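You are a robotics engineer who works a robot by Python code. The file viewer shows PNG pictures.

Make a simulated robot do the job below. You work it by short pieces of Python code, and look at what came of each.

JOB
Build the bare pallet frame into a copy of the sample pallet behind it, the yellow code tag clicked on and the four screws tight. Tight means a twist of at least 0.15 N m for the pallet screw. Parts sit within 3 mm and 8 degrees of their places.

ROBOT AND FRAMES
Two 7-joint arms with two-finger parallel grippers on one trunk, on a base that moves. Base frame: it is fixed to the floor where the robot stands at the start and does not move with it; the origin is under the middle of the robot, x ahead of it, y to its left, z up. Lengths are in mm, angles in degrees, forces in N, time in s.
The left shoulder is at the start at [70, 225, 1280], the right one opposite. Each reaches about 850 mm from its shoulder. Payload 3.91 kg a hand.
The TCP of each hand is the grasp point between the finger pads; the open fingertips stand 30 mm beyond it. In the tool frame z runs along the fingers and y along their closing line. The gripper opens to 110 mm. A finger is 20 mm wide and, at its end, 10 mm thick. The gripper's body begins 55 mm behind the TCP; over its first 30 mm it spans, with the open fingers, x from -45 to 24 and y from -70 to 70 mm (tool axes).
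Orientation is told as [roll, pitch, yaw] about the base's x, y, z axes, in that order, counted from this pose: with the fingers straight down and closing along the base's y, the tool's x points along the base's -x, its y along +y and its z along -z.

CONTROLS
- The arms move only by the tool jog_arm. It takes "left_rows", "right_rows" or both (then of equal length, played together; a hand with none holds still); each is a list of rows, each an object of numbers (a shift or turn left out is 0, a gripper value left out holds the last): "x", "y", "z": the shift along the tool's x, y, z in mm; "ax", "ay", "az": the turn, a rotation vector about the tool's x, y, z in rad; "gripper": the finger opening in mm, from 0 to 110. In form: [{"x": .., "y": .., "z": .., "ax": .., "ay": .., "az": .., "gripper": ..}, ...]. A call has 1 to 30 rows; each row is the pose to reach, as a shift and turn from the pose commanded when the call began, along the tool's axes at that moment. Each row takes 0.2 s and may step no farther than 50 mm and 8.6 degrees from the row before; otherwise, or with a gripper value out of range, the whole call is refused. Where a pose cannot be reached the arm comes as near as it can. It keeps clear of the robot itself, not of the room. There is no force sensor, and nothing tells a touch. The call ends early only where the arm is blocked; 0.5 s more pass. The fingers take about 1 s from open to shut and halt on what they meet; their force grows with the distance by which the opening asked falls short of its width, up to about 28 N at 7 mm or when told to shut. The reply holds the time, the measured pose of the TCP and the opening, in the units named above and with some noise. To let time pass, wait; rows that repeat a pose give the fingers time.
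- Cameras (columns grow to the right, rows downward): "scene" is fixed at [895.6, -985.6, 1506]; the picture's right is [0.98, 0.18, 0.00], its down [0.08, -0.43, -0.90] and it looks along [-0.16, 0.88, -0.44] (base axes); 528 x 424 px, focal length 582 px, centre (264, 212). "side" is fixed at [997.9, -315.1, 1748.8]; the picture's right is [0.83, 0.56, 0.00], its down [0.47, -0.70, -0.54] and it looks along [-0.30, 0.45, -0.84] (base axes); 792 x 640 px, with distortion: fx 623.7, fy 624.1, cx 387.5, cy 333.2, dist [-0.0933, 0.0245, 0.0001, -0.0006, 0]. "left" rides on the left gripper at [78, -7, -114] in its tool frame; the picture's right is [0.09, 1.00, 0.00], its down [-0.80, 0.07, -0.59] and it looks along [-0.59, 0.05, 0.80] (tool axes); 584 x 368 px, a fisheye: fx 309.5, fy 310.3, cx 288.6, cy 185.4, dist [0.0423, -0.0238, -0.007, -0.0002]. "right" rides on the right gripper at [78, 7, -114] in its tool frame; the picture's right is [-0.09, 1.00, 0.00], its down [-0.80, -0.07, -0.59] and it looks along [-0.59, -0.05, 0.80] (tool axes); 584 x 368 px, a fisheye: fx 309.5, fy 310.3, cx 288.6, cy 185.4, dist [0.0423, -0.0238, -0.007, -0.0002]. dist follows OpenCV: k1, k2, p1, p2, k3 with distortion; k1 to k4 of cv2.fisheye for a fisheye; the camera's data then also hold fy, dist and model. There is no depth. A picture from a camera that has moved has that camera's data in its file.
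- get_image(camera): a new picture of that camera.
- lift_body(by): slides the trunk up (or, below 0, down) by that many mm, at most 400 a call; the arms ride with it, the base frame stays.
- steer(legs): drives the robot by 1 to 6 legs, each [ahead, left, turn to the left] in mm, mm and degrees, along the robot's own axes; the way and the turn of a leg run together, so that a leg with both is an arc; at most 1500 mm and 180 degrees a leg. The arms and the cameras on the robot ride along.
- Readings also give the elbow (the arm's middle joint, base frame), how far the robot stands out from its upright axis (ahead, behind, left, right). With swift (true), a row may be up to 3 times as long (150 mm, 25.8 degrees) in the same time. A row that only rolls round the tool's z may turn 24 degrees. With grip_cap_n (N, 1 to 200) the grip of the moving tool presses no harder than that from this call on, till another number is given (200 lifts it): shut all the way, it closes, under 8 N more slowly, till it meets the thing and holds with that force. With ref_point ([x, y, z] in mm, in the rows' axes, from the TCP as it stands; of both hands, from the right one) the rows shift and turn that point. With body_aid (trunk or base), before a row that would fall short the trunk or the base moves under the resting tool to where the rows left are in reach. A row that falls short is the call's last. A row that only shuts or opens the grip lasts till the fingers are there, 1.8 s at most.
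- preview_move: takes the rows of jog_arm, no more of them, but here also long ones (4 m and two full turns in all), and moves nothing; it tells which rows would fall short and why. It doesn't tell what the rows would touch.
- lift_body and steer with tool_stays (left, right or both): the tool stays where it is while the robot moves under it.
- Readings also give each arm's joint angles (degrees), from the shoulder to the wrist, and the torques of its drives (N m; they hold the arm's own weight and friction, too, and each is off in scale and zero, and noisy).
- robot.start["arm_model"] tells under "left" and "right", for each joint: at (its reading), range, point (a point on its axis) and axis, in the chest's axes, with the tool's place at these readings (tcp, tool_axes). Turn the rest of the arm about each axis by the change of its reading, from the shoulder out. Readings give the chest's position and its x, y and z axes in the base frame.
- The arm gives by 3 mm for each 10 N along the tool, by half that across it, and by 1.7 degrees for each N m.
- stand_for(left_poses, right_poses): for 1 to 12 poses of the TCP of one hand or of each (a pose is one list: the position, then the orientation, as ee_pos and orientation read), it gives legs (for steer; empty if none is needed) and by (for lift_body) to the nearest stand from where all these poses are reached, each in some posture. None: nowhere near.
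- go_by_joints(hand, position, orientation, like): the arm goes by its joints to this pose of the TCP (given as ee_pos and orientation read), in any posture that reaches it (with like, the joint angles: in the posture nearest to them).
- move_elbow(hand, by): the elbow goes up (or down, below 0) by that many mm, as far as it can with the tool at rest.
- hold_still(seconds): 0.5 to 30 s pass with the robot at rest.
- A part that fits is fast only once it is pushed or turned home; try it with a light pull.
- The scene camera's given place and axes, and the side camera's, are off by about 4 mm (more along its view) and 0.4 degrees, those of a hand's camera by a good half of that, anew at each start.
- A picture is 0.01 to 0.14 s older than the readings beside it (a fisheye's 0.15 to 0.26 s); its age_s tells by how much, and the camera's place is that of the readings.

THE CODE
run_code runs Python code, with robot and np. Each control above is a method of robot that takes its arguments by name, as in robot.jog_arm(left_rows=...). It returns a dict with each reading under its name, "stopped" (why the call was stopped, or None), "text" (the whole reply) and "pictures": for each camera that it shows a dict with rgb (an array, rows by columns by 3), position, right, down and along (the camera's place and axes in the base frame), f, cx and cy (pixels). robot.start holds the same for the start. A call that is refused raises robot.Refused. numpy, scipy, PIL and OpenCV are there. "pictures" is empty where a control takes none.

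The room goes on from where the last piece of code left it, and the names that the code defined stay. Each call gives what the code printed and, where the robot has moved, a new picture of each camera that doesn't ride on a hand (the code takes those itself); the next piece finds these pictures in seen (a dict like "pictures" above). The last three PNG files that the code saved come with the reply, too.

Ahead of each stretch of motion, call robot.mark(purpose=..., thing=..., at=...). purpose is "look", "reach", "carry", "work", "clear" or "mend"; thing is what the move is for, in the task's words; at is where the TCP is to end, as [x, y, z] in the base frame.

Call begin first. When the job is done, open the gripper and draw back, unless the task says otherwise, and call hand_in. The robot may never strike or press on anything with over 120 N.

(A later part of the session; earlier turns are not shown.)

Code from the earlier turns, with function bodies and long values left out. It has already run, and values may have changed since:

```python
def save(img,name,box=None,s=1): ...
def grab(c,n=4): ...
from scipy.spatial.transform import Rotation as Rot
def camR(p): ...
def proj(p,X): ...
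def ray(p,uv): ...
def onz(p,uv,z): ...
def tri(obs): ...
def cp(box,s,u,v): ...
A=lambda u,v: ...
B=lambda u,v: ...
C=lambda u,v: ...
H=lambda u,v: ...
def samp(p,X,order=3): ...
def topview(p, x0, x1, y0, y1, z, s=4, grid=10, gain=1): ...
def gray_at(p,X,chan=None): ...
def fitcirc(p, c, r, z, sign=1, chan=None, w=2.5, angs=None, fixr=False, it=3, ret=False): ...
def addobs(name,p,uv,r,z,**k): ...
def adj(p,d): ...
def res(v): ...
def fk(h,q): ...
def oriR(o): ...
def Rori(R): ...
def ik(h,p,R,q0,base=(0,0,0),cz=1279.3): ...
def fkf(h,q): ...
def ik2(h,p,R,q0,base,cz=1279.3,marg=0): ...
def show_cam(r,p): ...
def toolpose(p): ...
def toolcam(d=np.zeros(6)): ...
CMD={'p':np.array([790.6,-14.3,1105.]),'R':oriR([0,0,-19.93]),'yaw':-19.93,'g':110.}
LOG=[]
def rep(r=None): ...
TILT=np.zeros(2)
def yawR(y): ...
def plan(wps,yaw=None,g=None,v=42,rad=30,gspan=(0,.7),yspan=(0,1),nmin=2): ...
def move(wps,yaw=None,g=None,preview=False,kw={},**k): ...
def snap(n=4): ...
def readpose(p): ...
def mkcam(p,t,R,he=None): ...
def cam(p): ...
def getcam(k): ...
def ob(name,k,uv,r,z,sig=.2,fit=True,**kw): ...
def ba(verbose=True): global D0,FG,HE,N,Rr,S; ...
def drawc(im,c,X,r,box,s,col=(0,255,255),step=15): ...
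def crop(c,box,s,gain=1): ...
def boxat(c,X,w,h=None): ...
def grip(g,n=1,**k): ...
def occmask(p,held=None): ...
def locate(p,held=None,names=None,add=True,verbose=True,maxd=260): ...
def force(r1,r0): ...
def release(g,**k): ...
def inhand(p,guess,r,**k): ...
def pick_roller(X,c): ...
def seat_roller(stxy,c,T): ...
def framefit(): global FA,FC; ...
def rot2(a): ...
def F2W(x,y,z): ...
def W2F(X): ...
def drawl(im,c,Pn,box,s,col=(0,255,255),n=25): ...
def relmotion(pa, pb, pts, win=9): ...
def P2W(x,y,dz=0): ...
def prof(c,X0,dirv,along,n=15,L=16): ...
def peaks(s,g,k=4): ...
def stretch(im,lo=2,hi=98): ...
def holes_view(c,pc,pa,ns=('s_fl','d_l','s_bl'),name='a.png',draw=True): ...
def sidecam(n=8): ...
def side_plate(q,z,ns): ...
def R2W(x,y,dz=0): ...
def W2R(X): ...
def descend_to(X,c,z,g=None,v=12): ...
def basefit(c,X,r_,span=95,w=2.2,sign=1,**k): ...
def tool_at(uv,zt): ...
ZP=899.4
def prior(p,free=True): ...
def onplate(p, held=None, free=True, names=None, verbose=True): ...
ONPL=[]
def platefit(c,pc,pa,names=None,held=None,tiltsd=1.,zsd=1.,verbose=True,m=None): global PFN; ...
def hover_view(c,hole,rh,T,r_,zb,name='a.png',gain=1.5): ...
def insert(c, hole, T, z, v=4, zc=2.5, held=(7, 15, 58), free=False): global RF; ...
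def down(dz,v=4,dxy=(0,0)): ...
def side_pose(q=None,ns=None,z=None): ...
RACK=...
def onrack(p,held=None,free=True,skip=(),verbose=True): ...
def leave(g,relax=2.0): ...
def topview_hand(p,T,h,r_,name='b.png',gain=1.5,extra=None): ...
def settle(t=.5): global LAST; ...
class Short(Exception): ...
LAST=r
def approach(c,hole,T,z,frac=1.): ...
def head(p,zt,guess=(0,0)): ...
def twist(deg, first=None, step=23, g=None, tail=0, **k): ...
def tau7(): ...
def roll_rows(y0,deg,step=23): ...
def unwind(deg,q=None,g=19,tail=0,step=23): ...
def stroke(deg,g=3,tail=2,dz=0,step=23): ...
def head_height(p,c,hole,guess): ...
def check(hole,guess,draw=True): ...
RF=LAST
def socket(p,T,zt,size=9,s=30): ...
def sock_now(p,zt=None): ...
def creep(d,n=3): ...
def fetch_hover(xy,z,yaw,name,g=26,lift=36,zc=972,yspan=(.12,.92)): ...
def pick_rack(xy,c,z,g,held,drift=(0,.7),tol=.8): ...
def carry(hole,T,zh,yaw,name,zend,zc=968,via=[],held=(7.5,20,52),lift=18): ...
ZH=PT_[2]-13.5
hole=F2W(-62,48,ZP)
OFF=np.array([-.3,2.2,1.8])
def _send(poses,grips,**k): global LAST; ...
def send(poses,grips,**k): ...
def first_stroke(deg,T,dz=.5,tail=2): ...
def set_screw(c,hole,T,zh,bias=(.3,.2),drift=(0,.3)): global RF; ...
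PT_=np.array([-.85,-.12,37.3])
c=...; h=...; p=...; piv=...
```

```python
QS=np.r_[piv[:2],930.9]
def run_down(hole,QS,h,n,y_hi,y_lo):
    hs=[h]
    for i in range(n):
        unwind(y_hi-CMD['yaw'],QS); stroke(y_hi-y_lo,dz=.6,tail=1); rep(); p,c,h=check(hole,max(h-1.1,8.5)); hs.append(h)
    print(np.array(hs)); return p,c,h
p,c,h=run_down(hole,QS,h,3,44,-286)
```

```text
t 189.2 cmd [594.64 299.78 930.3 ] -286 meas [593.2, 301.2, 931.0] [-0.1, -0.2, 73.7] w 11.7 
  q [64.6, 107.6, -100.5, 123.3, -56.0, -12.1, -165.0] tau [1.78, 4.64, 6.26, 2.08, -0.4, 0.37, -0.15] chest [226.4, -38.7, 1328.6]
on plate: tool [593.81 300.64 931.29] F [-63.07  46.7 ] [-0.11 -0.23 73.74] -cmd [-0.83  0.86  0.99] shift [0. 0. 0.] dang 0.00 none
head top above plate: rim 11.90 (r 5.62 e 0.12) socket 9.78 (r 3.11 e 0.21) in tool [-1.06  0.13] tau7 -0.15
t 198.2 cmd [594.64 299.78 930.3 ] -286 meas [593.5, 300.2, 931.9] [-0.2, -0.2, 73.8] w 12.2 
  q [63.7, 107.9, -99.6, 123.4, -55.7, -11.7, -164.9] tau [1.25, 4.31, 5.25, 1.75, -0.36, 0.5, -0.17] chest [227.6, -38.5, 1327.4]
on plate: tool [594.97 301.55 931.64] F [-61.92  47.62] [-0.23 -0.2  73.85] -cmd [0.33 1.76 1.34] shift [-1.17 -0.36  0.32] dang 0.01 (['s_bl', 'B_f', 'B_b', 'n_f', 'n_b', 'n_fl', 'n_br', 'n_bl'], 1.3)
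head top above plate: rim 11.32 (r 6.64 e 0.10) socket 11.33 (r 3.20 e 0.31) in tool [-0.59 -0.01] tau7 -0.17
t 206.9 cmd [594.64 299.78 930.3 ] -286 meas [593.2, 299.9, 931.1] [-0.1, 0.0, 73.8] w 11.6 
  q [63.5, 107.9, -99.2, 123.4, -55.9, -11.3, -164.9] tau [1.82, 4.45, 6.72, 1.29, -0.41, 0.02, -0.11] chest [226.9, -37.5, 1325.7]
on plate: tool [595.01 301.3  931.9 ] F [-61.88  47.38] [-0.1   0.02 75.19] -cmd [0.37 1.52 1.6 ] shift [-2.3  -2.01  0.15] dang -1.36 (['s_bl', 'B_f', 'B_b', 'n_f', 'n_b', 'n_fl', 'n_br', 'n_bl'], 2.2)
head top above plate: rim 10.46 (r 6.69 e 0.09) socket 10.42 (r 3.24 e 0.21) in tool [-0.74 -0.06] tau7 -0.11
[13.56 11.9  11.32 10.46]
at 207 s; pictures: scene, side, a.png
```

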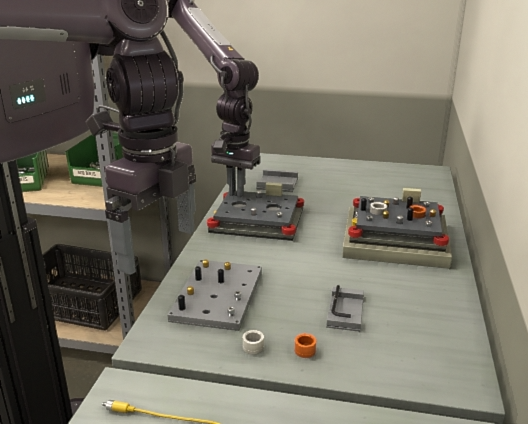

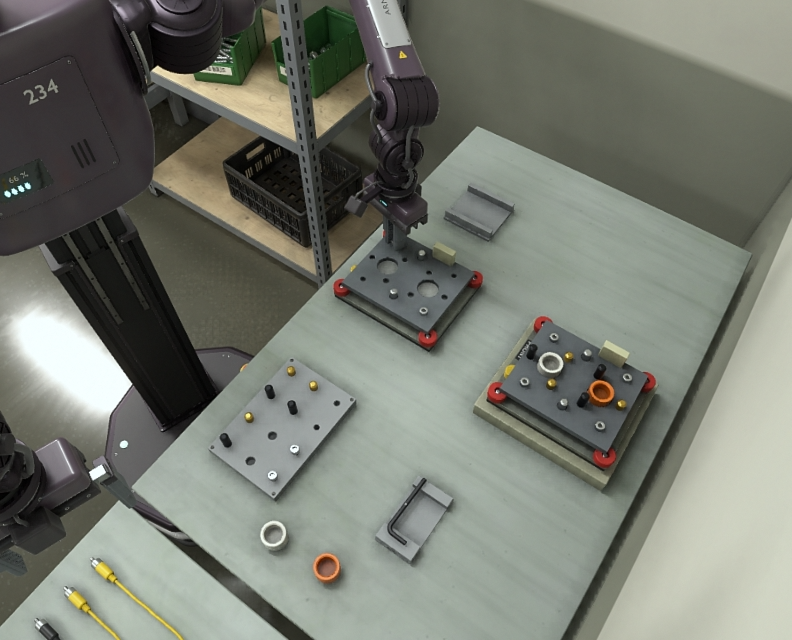

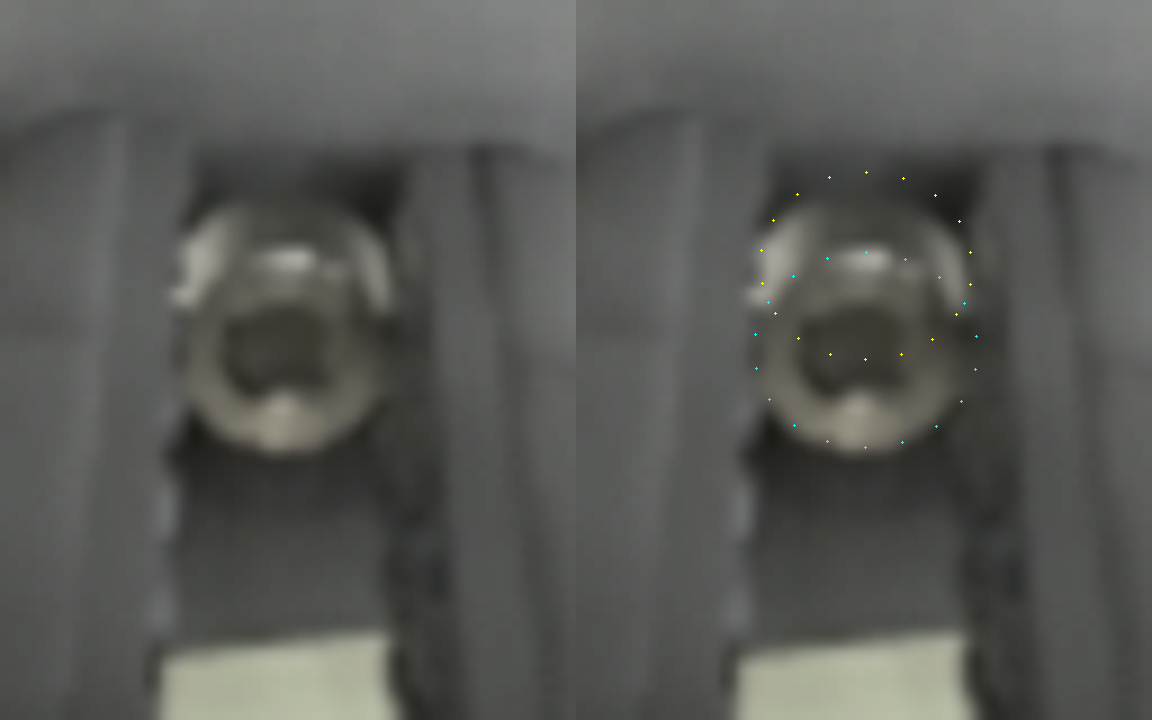

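```python
def seat_stroke(y_hi,y_lo,QS,first=200,d=20):
    unwind(y_hi-CMD['yaw'],QS); stroke(first,dz=.6,tail=0); w=[LAST['left_width']]; t=[tau7()]
    while CMD['yaw']-d>=y_lo:
        y=CMD['yaw']; send([(CMD['p'],yawR(y-a)) for a in (d/2,d)],[3]*2); CMD['yaw']=y-d; w.append(LAST['left_width']); t.append(tau7())
        if len(w)>=3 and (max(w)-min(w)>=.45 or sum(v<-.2 for v in t)>=2): print('slips',CMD['yaw'],w,t); return True
    print('no slip',w,t); return False
ok=seat_stroke(44,-286,QS,first=250)
settle(); p,c,h=check(hole,9.5)
```

```text
slips -246 [11.7, 11.8, 12.4] [-0.19, -0.21, -0.22]
on plate: tool [595.67 301.62 932.68] F [-61.22  47.71] [ -0.18  -0.09 113.85] -cmd [1.03 1.83 2.38] shift [-1.73 -0.95  0.07] dang 0.10 (['s_bl', 'B_f', 'n_f', 'n_fl', 'n_bl'], 1.2)
head top above plate: rim 9.34 (r 6.45 e 0.11) socket 9.97 (r 3.56 e 0.11) in tool [-0.51 -0.  ] tau7 -0.08
at 217 s; pictures: scene, side, a.png
```

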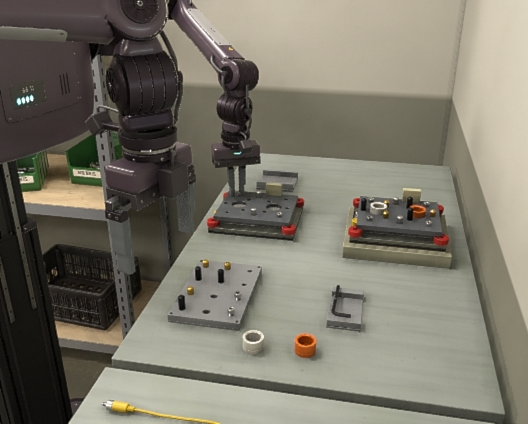

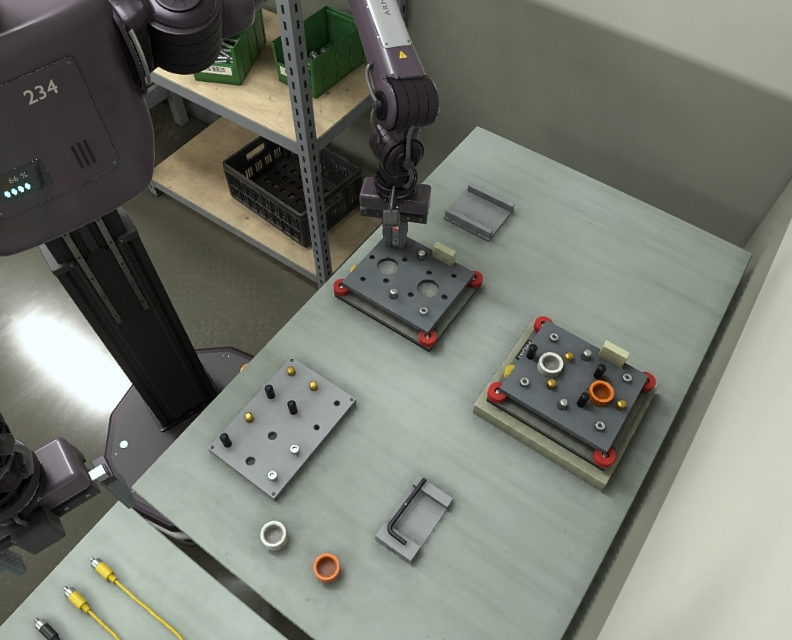

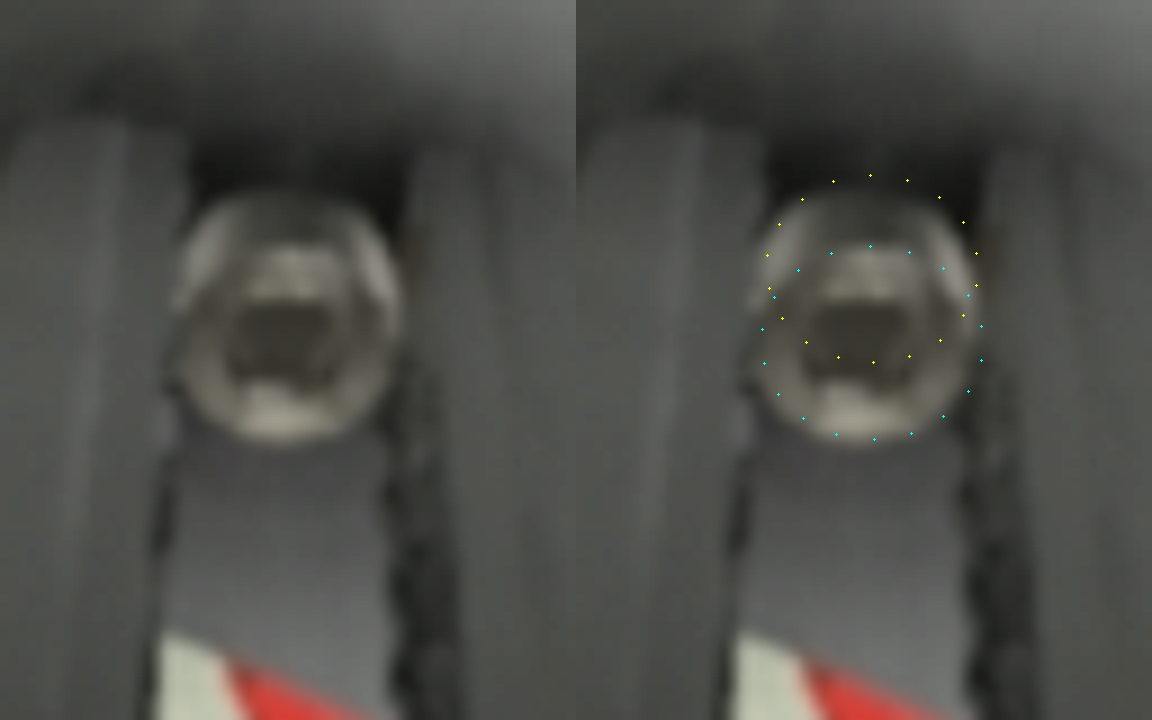

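```python
ONPL.append((F2W(-62,48,ZP),7.5,9))
robot.mark(purpose='clear',thing='second screw',at=[595,302,965])
grip(19); OFF=np.array([-.3,.2,2.0])
p,c=fetch_hover((46,-25),912.6,-112,'third screw',yspan=(.04,.98)); save(p['rgb'],'l.png',None,2)
```

```text
t 223.0 cmd [ 686.17 -101.2   926.6 ] -112 meas [685.7, -101.5, 929.7] [0.1, 0.0, -111.9] w 24.9 
  q [84.0, 27.4, -106.9, 94.0, -70.6, -7.1, 64.2] tau [16.45, 0.02, 8.56, 0.45, 0.13, 0.01, -0.15] chest [226.3, -41.9, 1326.8]
on rack: tool [ 685.8  -100.47  929.15] R [ 45.92 -24.47] [   0.09    0.03 -111.92] -cmd [-0.37  0.73  2.55] corr [0.13 0.42 0.2 ] [((-46, -25), [-0.2, 0.1], 6.3), ((-46, 25), [-0.3, 0.1], 6.2), ((-46, 75), [0.3, -0.0], 6.3), ((0, 25), [-0.1, -0.0], 6.4), ((46, -25), [-0.2, 0.0], 6.4), ((46, 25), [-0.0, -0.3], 4.9), ((-61, 93), [0.3, 0.0], 2.9)]
at 223 s; pictures: scene, side, l.png
```

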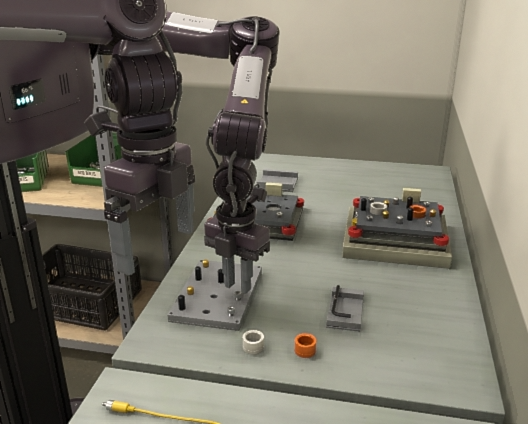

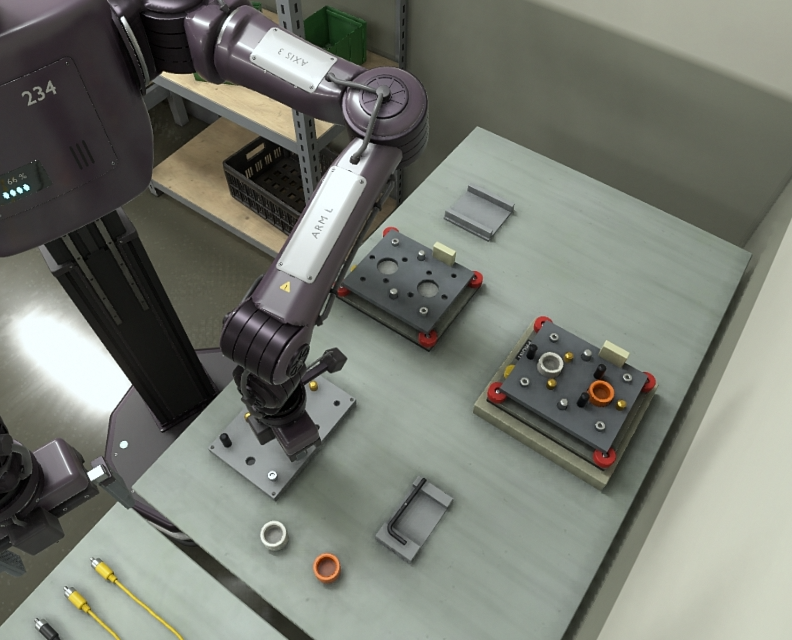

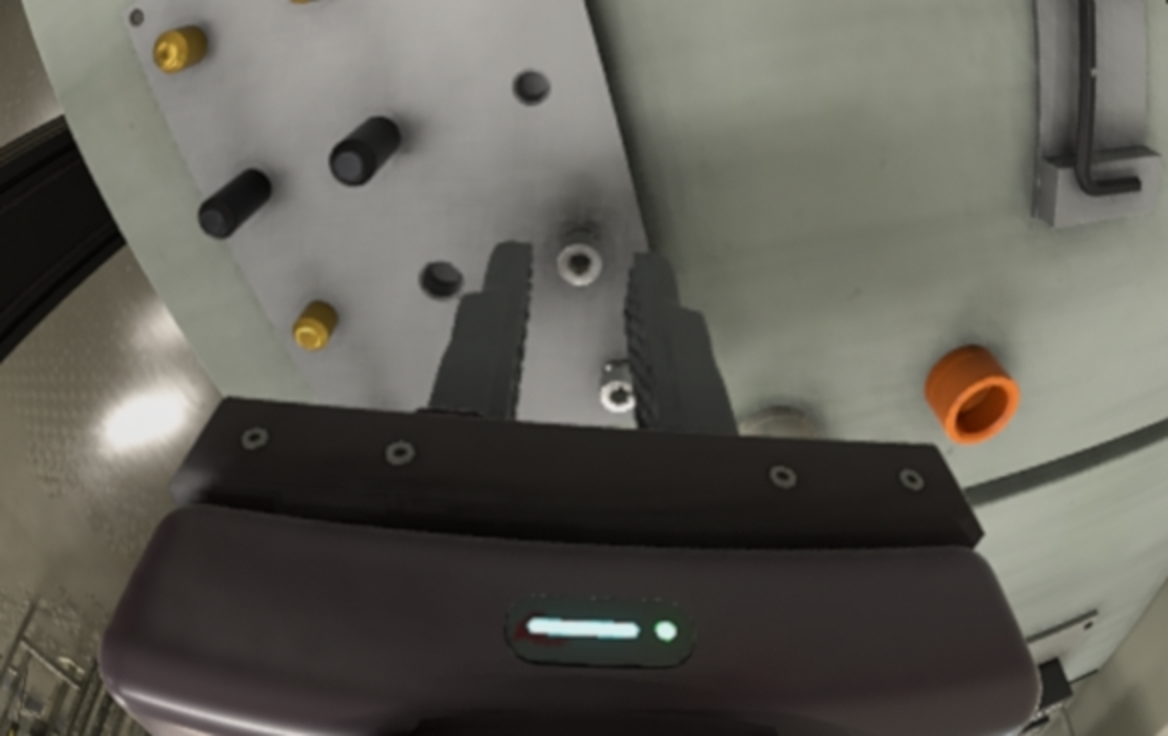

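```python
p,c,PT_=pick_rack((46,-25),c,912.6,3,(7.5,20,38),drift=(0,.5)); RACK[(46,-25)]='hole4'; ZH=PT_[2]-13.5; print(head(p,ZH,PT_[:2]))
hole=F2W(-62,-48,ZP); OFF=np.array([.3,2.2,1.8])
p,c=carry(hole,PT_,955,10,'third screw',934); print(head(p,ZH,PT_[:2]))
hover_view(c,hole,4.8,PT_,4,ZH+8+17); save(p['rgb'],'l.png',None,2)
```

```text
before closing [ 0.36 -0.72 37.33] z 912.938464730092
t 224.6 cmd [ 686.38 -102.29  910.33] -112 meas [684.2, -102.4, 913.6] [0.0, 0.0, -111.9] w 11.5 
  q [82.2, 26.6, -107.7, 92.1, -69.0, -8.0, 63.2] tau [16.88, 0.29, 8.46, 0.79, 0.1, -0.06, -0.12] chest [226.3, -42.1, 1326.8]
foot in tool [ 0.4   0.14 37.56]
((array([ 0.25, -0.11, 24.06]), np.float64(3.50316229396779), 0.09891585753851495), (array([ 0.28, -0.13, 24.06]), np.float64(6.419341740175639), 0.10202798739983487))
t 229.4 cmd [592.97 203.68 953.2 ] 10 meas [591.8, 204.9, 955.5] [0.0, -0.1, 10.2] w 11.5 
  q [82.6, 96.3, -109.7, 132.2, -68.6, -17.4, 152.5] tau [4.99, 0.89, 6.5, 2.5, 0.01, -0.02, -0.08] chest [226.5, -40.1, 1327.4]
on plate: tool [592.94 206.93 955.1 ] F [-61.93 -47.01] [ 0.01 -0.12 10.14] -cmd [-0.03  3.25  1.9 ] shift [-0.13 -1.25  0.08] dang 0.05 (['n_f', 'n_fl'], 0.6)
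((array([ 0.67,  0.17, 24.06]), np.float64(3.0972740670266488), 0.23052942624008455), (array([ 0.48, -0.08, 24.06]), np.float64(6.596348132965147), 0.10160696988536877))
at 229 s; pictures: scene, side, a.png, l.png
```

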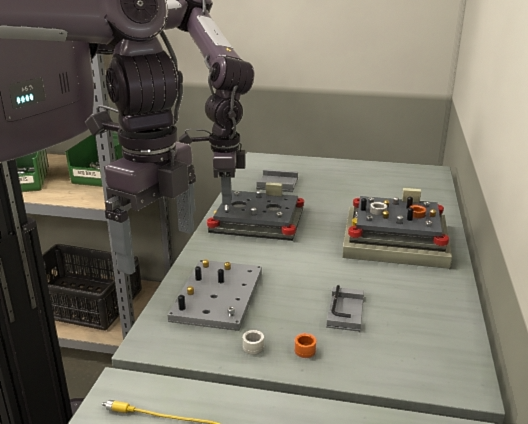

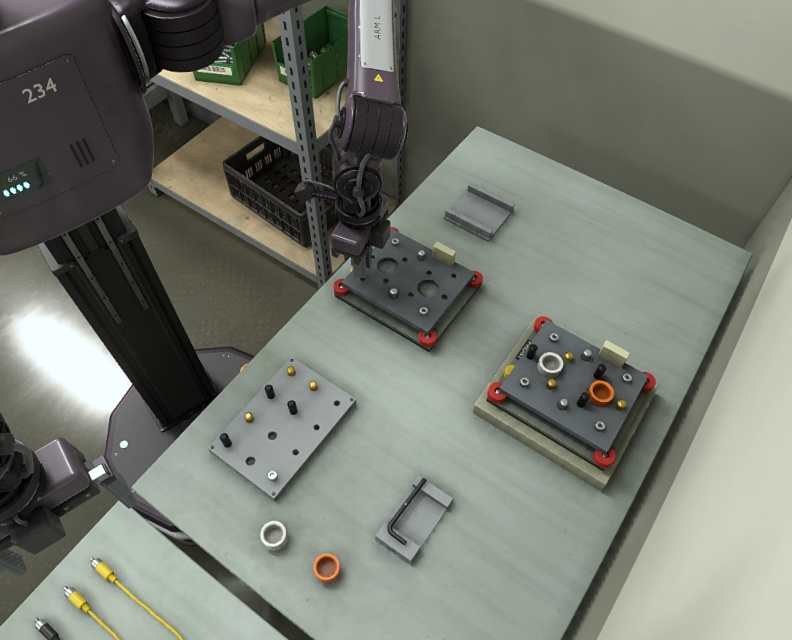

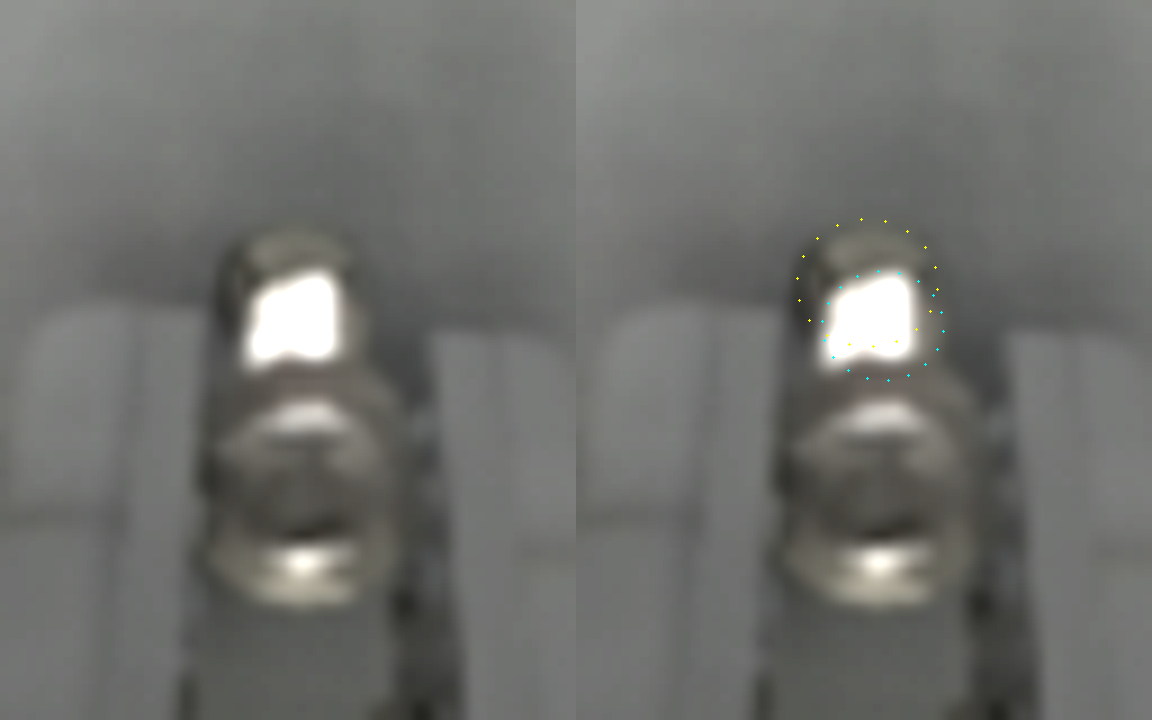

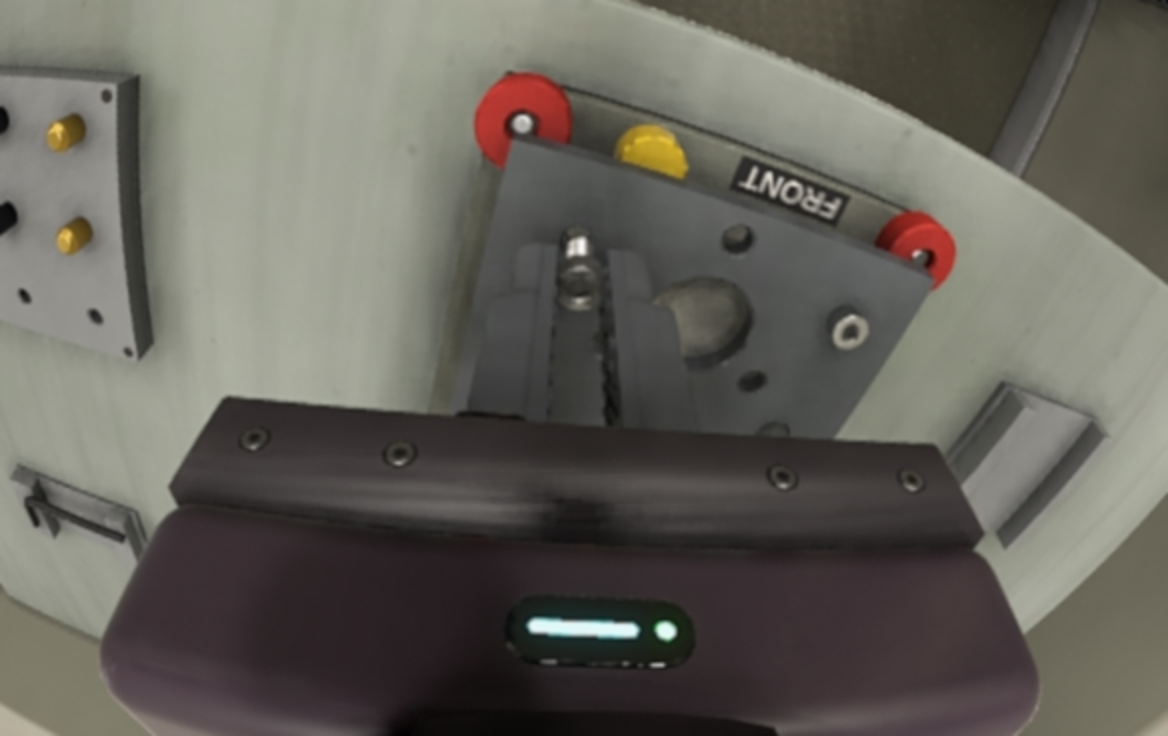

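```python
PT_=np.array([.4,-.1,37.5])
robot.mark(purpose='work',thing='third screw',at=[593,206,932])
p,c=set_screw(c,hole,PT_,ZH,drift=(0,.6)); h0=c['t'][2]-ZH-ZP
if h0<14.6:
    piv=first_stroke(316,PT_); rep(); p,c,h=check(hole,12.6); print('head top by TCP',c['t'][2]-ZH-ZP)
```

```text
corr [ 0.48 -0.04]
t 231.1 cmd [593.45 203.64 933.36] 10 meas [592.3, 205.6, 936.6] [0.1, -0.1, 10.2] w 11.4 
  q [80.3, 94.2, -111.6, 129.9, -64.5, -19.1, 151.2] tau [4.45, 0.73, 5.92, 2.52, 0.73, 0.45, -0.15] chest [225.5, -37.9, 1327.3]
(array([ 0.7 , -1.42, -5.34]), array([-0.5 ,  0.08, -0.07]))
on plate: tool [593.29 206.69 936.84] F [-61.57 -47.25] [ 0.1  -0.09 10.18] -cmd [-0.16  3.05  3.48] shift [-0.53 -1.87 -0.08] dang 0.03 (['n_f'], 0.1)
head top by TCP 13.38110790176006
head top above plate: rim 14.71 (r 6.71 e 0.09) socket 14.29 (r 3.06 e 0.20) in tool [ 0.03 -0.15] tau7 -0.15
t 234.9 cmd [593.23 203.85 932.86] -306 meas [593.1, 205.6, 935.9] [0.0, -0.3, 53.8] w 11.4 
  q [73.4, 94.3, -104.3, 130.3, -64.7, -18.9, -164.6] tau [4.41, 1.4, 6.25, 2.48, 0.63, 0.31, -0.15] chest [225.6, -38.2, 1323.1]
on plate: tool [593.26 206.14 936.01] F [-61.59 -47.8 ] [ 0.02 -0.32 53.78] -cmd [0.03 2.28 3.15] shift [0. 0. 0.] dang 0.00 none
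head top above plate: rim 13.59 (r 6.74 e 0.08) socket 13.21 (r 3.07 e 0.15) in tool [-0.05 -0.11] tau7 -0.15
head top by TCP 12.552031301454349
at 235 s; pictures: scene, side, a.png
```

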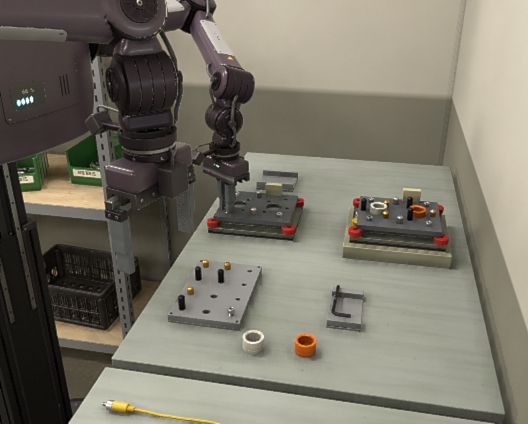

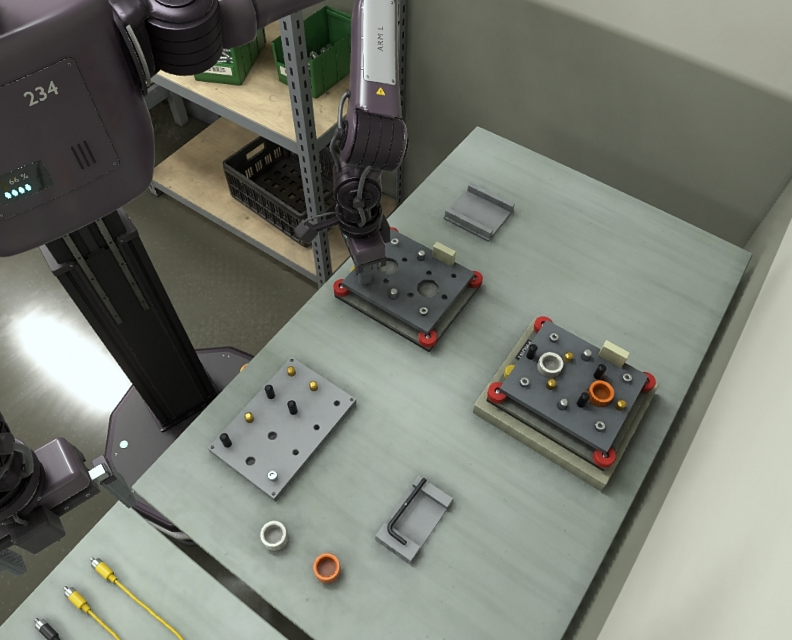

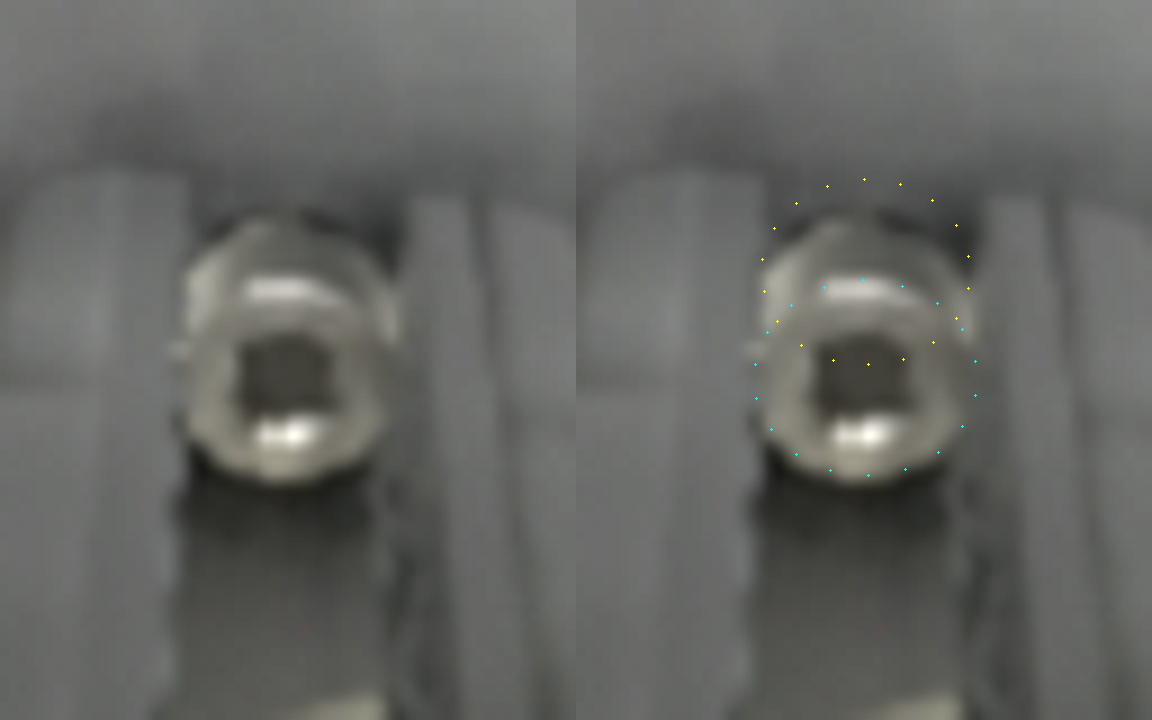

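```python
QS=np.r_[piv[:2],930.9]
p,c,h=run_down(hole,QS,h,3,23,-307)
ok=seat_stroke(23,-307,QS,first=230)
settle(); p,c,h=check(hole,9.5)
```

```text
t 243.6 cmd [593.07 203.47 930.3 ] -307 meas [593.2, 205.2, 932.3] [0.0, 0.0, 52.6] w 12.4 
  q [60.4, 94.0, -92.0, 130.3, -63.6, -18.4, -165.6] tau [5.34, 3.11, 7.33, 2.93, 0.82, 0.17, -0.16] chest [226.2, -39.1, 1320.5]
on plate: tool [593.3  204.22 932.18] F [-61.51 -49.71] [-0.01 -0.01 52.65] -cmd [0.22 0.75 1.88] shift [0. 0. 0.] dang 0.00 none
head top above plate: rim 9.81 (r 6.66 e 0.07) socket 9.25 (r 3.16 e 0.27) in tool [0.32 0.02] tau7 -0.16
t 252.1 cmd [593.07 203.47 930.3 ] -307 meas [591.7, 205.1, 932.2] [0.0, -0.1, 52.8] w 11.8 
  q [47.1, 94.4, -78.5, 131.0, -63.4, -18.0, -164.5] tau [5.93, 4.66, 7.96, 3.04, 0.77, 0.32, -0.15] chest [226.8, -38.5, 1316.6]
on plate: tool [591.6  205.07 931.71] F [-63.22 -48.91] [-0.01 -0.15 52.82] -cmd [-1.47  1.6   1.41] shift [0. 0. 0.] dang 0.00 none
head top above plate: rim 9.00 (r 6.75 e 0.06) socket 8.62 (r 3.17 e 0.20) in tool [-1.52  0.05] tau7 -0.15
t 260.6 cmd [593.07 203.47 930.3 ] -307 meas [592.7, 205.0, 932.0] [-0.1, -0.2, 52.9] w 12.2 
  q [40.2, 94.8, -71.4, 131.4, -63.2, -17.4, -164.2] tau [5.42, 5.32, 7.13, 3.03, 0.88, 0.26, -0.18] chest [225.2, -38.8, 1314.6]
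on plate: tool [592.05 204.89 931.67] F [-62.77 -49.07] [-0.09 -0.19 52.88] -cmd [-1.02  1.42  1.37] shift [0. 0. 0.] dang 0.00 none
head top above plate: rim 8.32 (r 6.65 e 0.10) socket 7.93 (r 3.15 e 0.18) in tool [-1.15 -0.08] tau7 -0.18
[13.59  9.81  9.    8.32]
slips -247 [11.6, 12.0, 12.1] [-0.18, -0.22, -0.12]
on plate: tool [593.71 204.95 932.33] F [-61.12 -48.97] [ -0.4   -0.09 112.93] -cmd [0.63 1.48 2.03] shift [-0.79 -1.21  0.2 ] dang -0.01 (['s_bl', 'B_b', 'n_b', 'n_fr', 'n_bl'], 1.2)
head top above plate: rim 8.41 (r 6.45 e 0.19) socket 7.63 (r 3.04 e 0.12) in tool [-0.63  0.02] tau7 -0.08
at 271 s; pictures: scene, side, a.png
```

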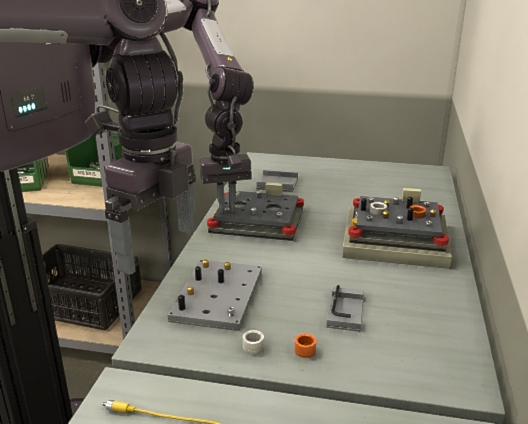

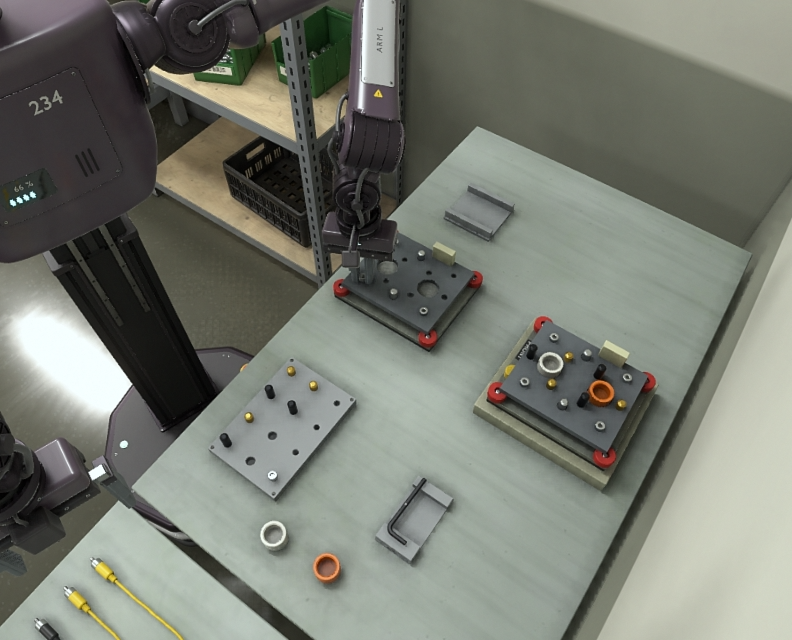

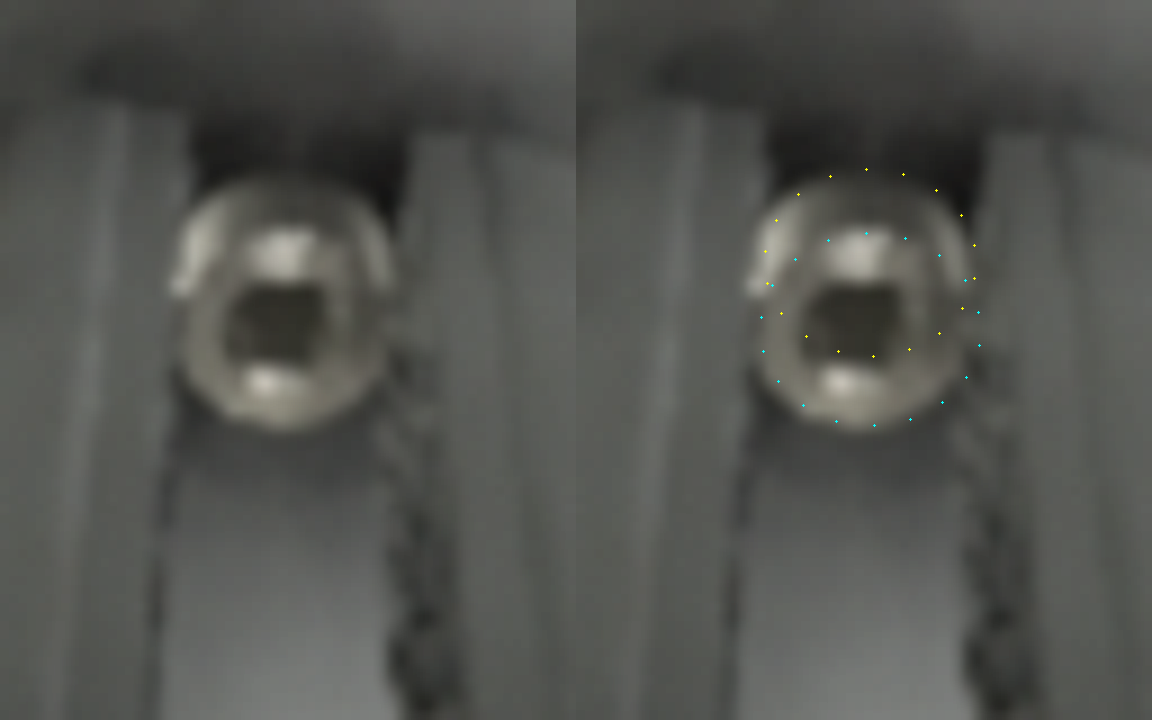

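```python
ONPL.append((F2W(-62,-48,ZP),7.5,9))
robot.mark(purpose='clear',thing='third screw',at=[593,206,965])
grip(19); OFF=np.array([-.3,.2,2.2])
p,c=fetch_hover((46,-75),912.6,-120,'fourth screw',yspan=(.04,.98)); save(p['rgb'],'l.png',None,2)
```

```text
t 276.8 cmd [ 685.   -151.19  926.4 ] -120 meas [684.8, -150.1, 928.0] [0.1, 0.4, -120.0] w 26.3 
  q [88.7, 17.4, -111.0, 87.8, -68.7, -0.9, 60.5] tau [17.88, 0.35, 8.34, 0.02, 0.14, -0.08, -0.15] chest [226.7, -40.3, 1314.3]
on rack: tool [ 684.96 -151.59  928.68] R [ 46.28 -75.59] [   0.1     0.37 -120.  ] -cmd [-0.04 -0.4   2.28] corr [ 0.37 -1.02  0.36] [((-46, -75), [-0.2, -0.0], 6.1), ((-46, -25), [0.2, -0.0], 6.3), ((-46, 25), [0.1, -0.1], 6.2), ((0, -25), [0.2, -0.1], 7.1), ((46, -75), [-0.2, 0.1], 6.3), ((46, -25), [-0.1, 0.2], 4.9)]
at 277 s; pictures: scene, side, l.png
```

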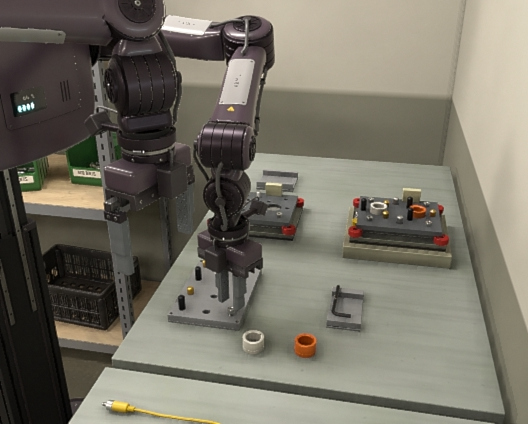

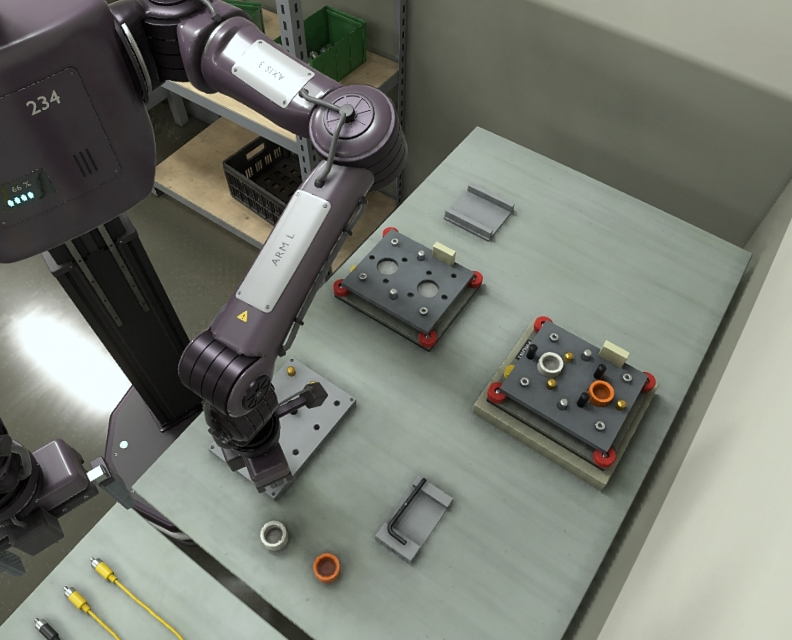

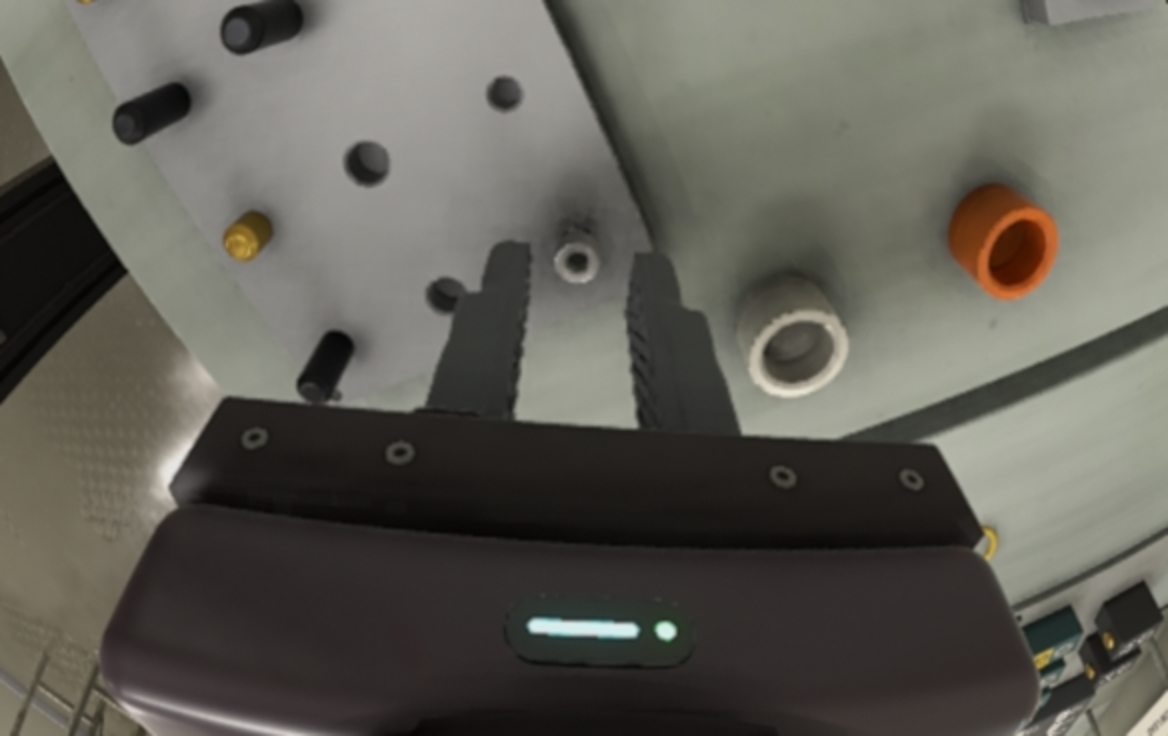

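```python
p,c,PT_=pick_rack((46,-75),c,912.6,3,(7.5,20,38),drift=(0,.5)); RACK[(46,-75)]='hole4'; ZH=PT_[2]-13.5; print(head(p,ZH,PT_[:2]))
hole=F2W(62,48,ZP); OFF=np.array([0,2.6,1.9])
p,c=carry(hole,PT_,962,3,'fourth screw',934,zc=972); print(head(p,ZH,PT_[:2]))
hover_view(c,hole,4.8,PT_,4,ZH+8+17); save(p['rgb'],'l.png',None,2)
b=boxat(c,F2W(48,62,ZP+15),90); im=crop(c,b,8)
for z in(0,30): drawl(im,c,[F2W(x,y,ZP+z) for x,y in[(8.7,61.7),(48.2,61.7),(48.2,73.7),(8.7,73.7),(8.7,61.7)]],b,8,(255,0,0),n=12)
save(im,'c.png')
```

```text
before closing [-1.52  0.27 40.51] z 916.1270968138771
t 278.4 cmd [ 684.7  -152.29  907.36] -120 meas [684.6, -152.9, 909.3] [-0.1, 0.4, -120.1] w 11.6 
  q [86.5, 16.2, -112.0, 85.4, -67.0, -2.0, 59.4] tau [17.73, 0.3, 8.22, 0.22, 0.12, -0.09, -0.1] chest [226.7, -40.3, 1314.3]
foot in tool [ 0.09 -0.49 33.8 ]
((array([-0.14, -0.16, 20.3 ]), np.float64(3.4278673661716272), 0.096961544446728), (array([-0.06, -0.18, 20.3 ]), np.float64(6.362396153216833), 0.10226588654514712))
t 283.6 cmd [718.94 297.16 960.1 ] 3 meas [718.9, 298.5, 961.3] [0.5, -0.2, 2.9] w 11.6 
  q [97.4, 92.6, -113.1, 104.0, -74.7, -4.7, 123.8] tau [6.9, -0.85, 8.76, 0.64, 0.12, -0.09, -0.1] chest [224.7, -38.6, 1312.6]
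on plate: tool [719.46 299.82 961.99] F [62.57 48.57] [ 0.49 -0.18  2.86] -cmd [0.52 2.66 1.89] shift [-0.76 -0.72  0.04] dang 0.08 (['B_b', 'n_b', 'n_bl'], 0.6)
((array([ 0.29, -0.26, 20.3 ]), np.float64(3.168950880610215), 0.2148043582919963), (array([ 0.15, -0.1 , 20.3 ]), np.float64(6.590085188570691), 0.185417837887365))
at 284 s; pictures: scene, side, a.png, l.png, c.png
```

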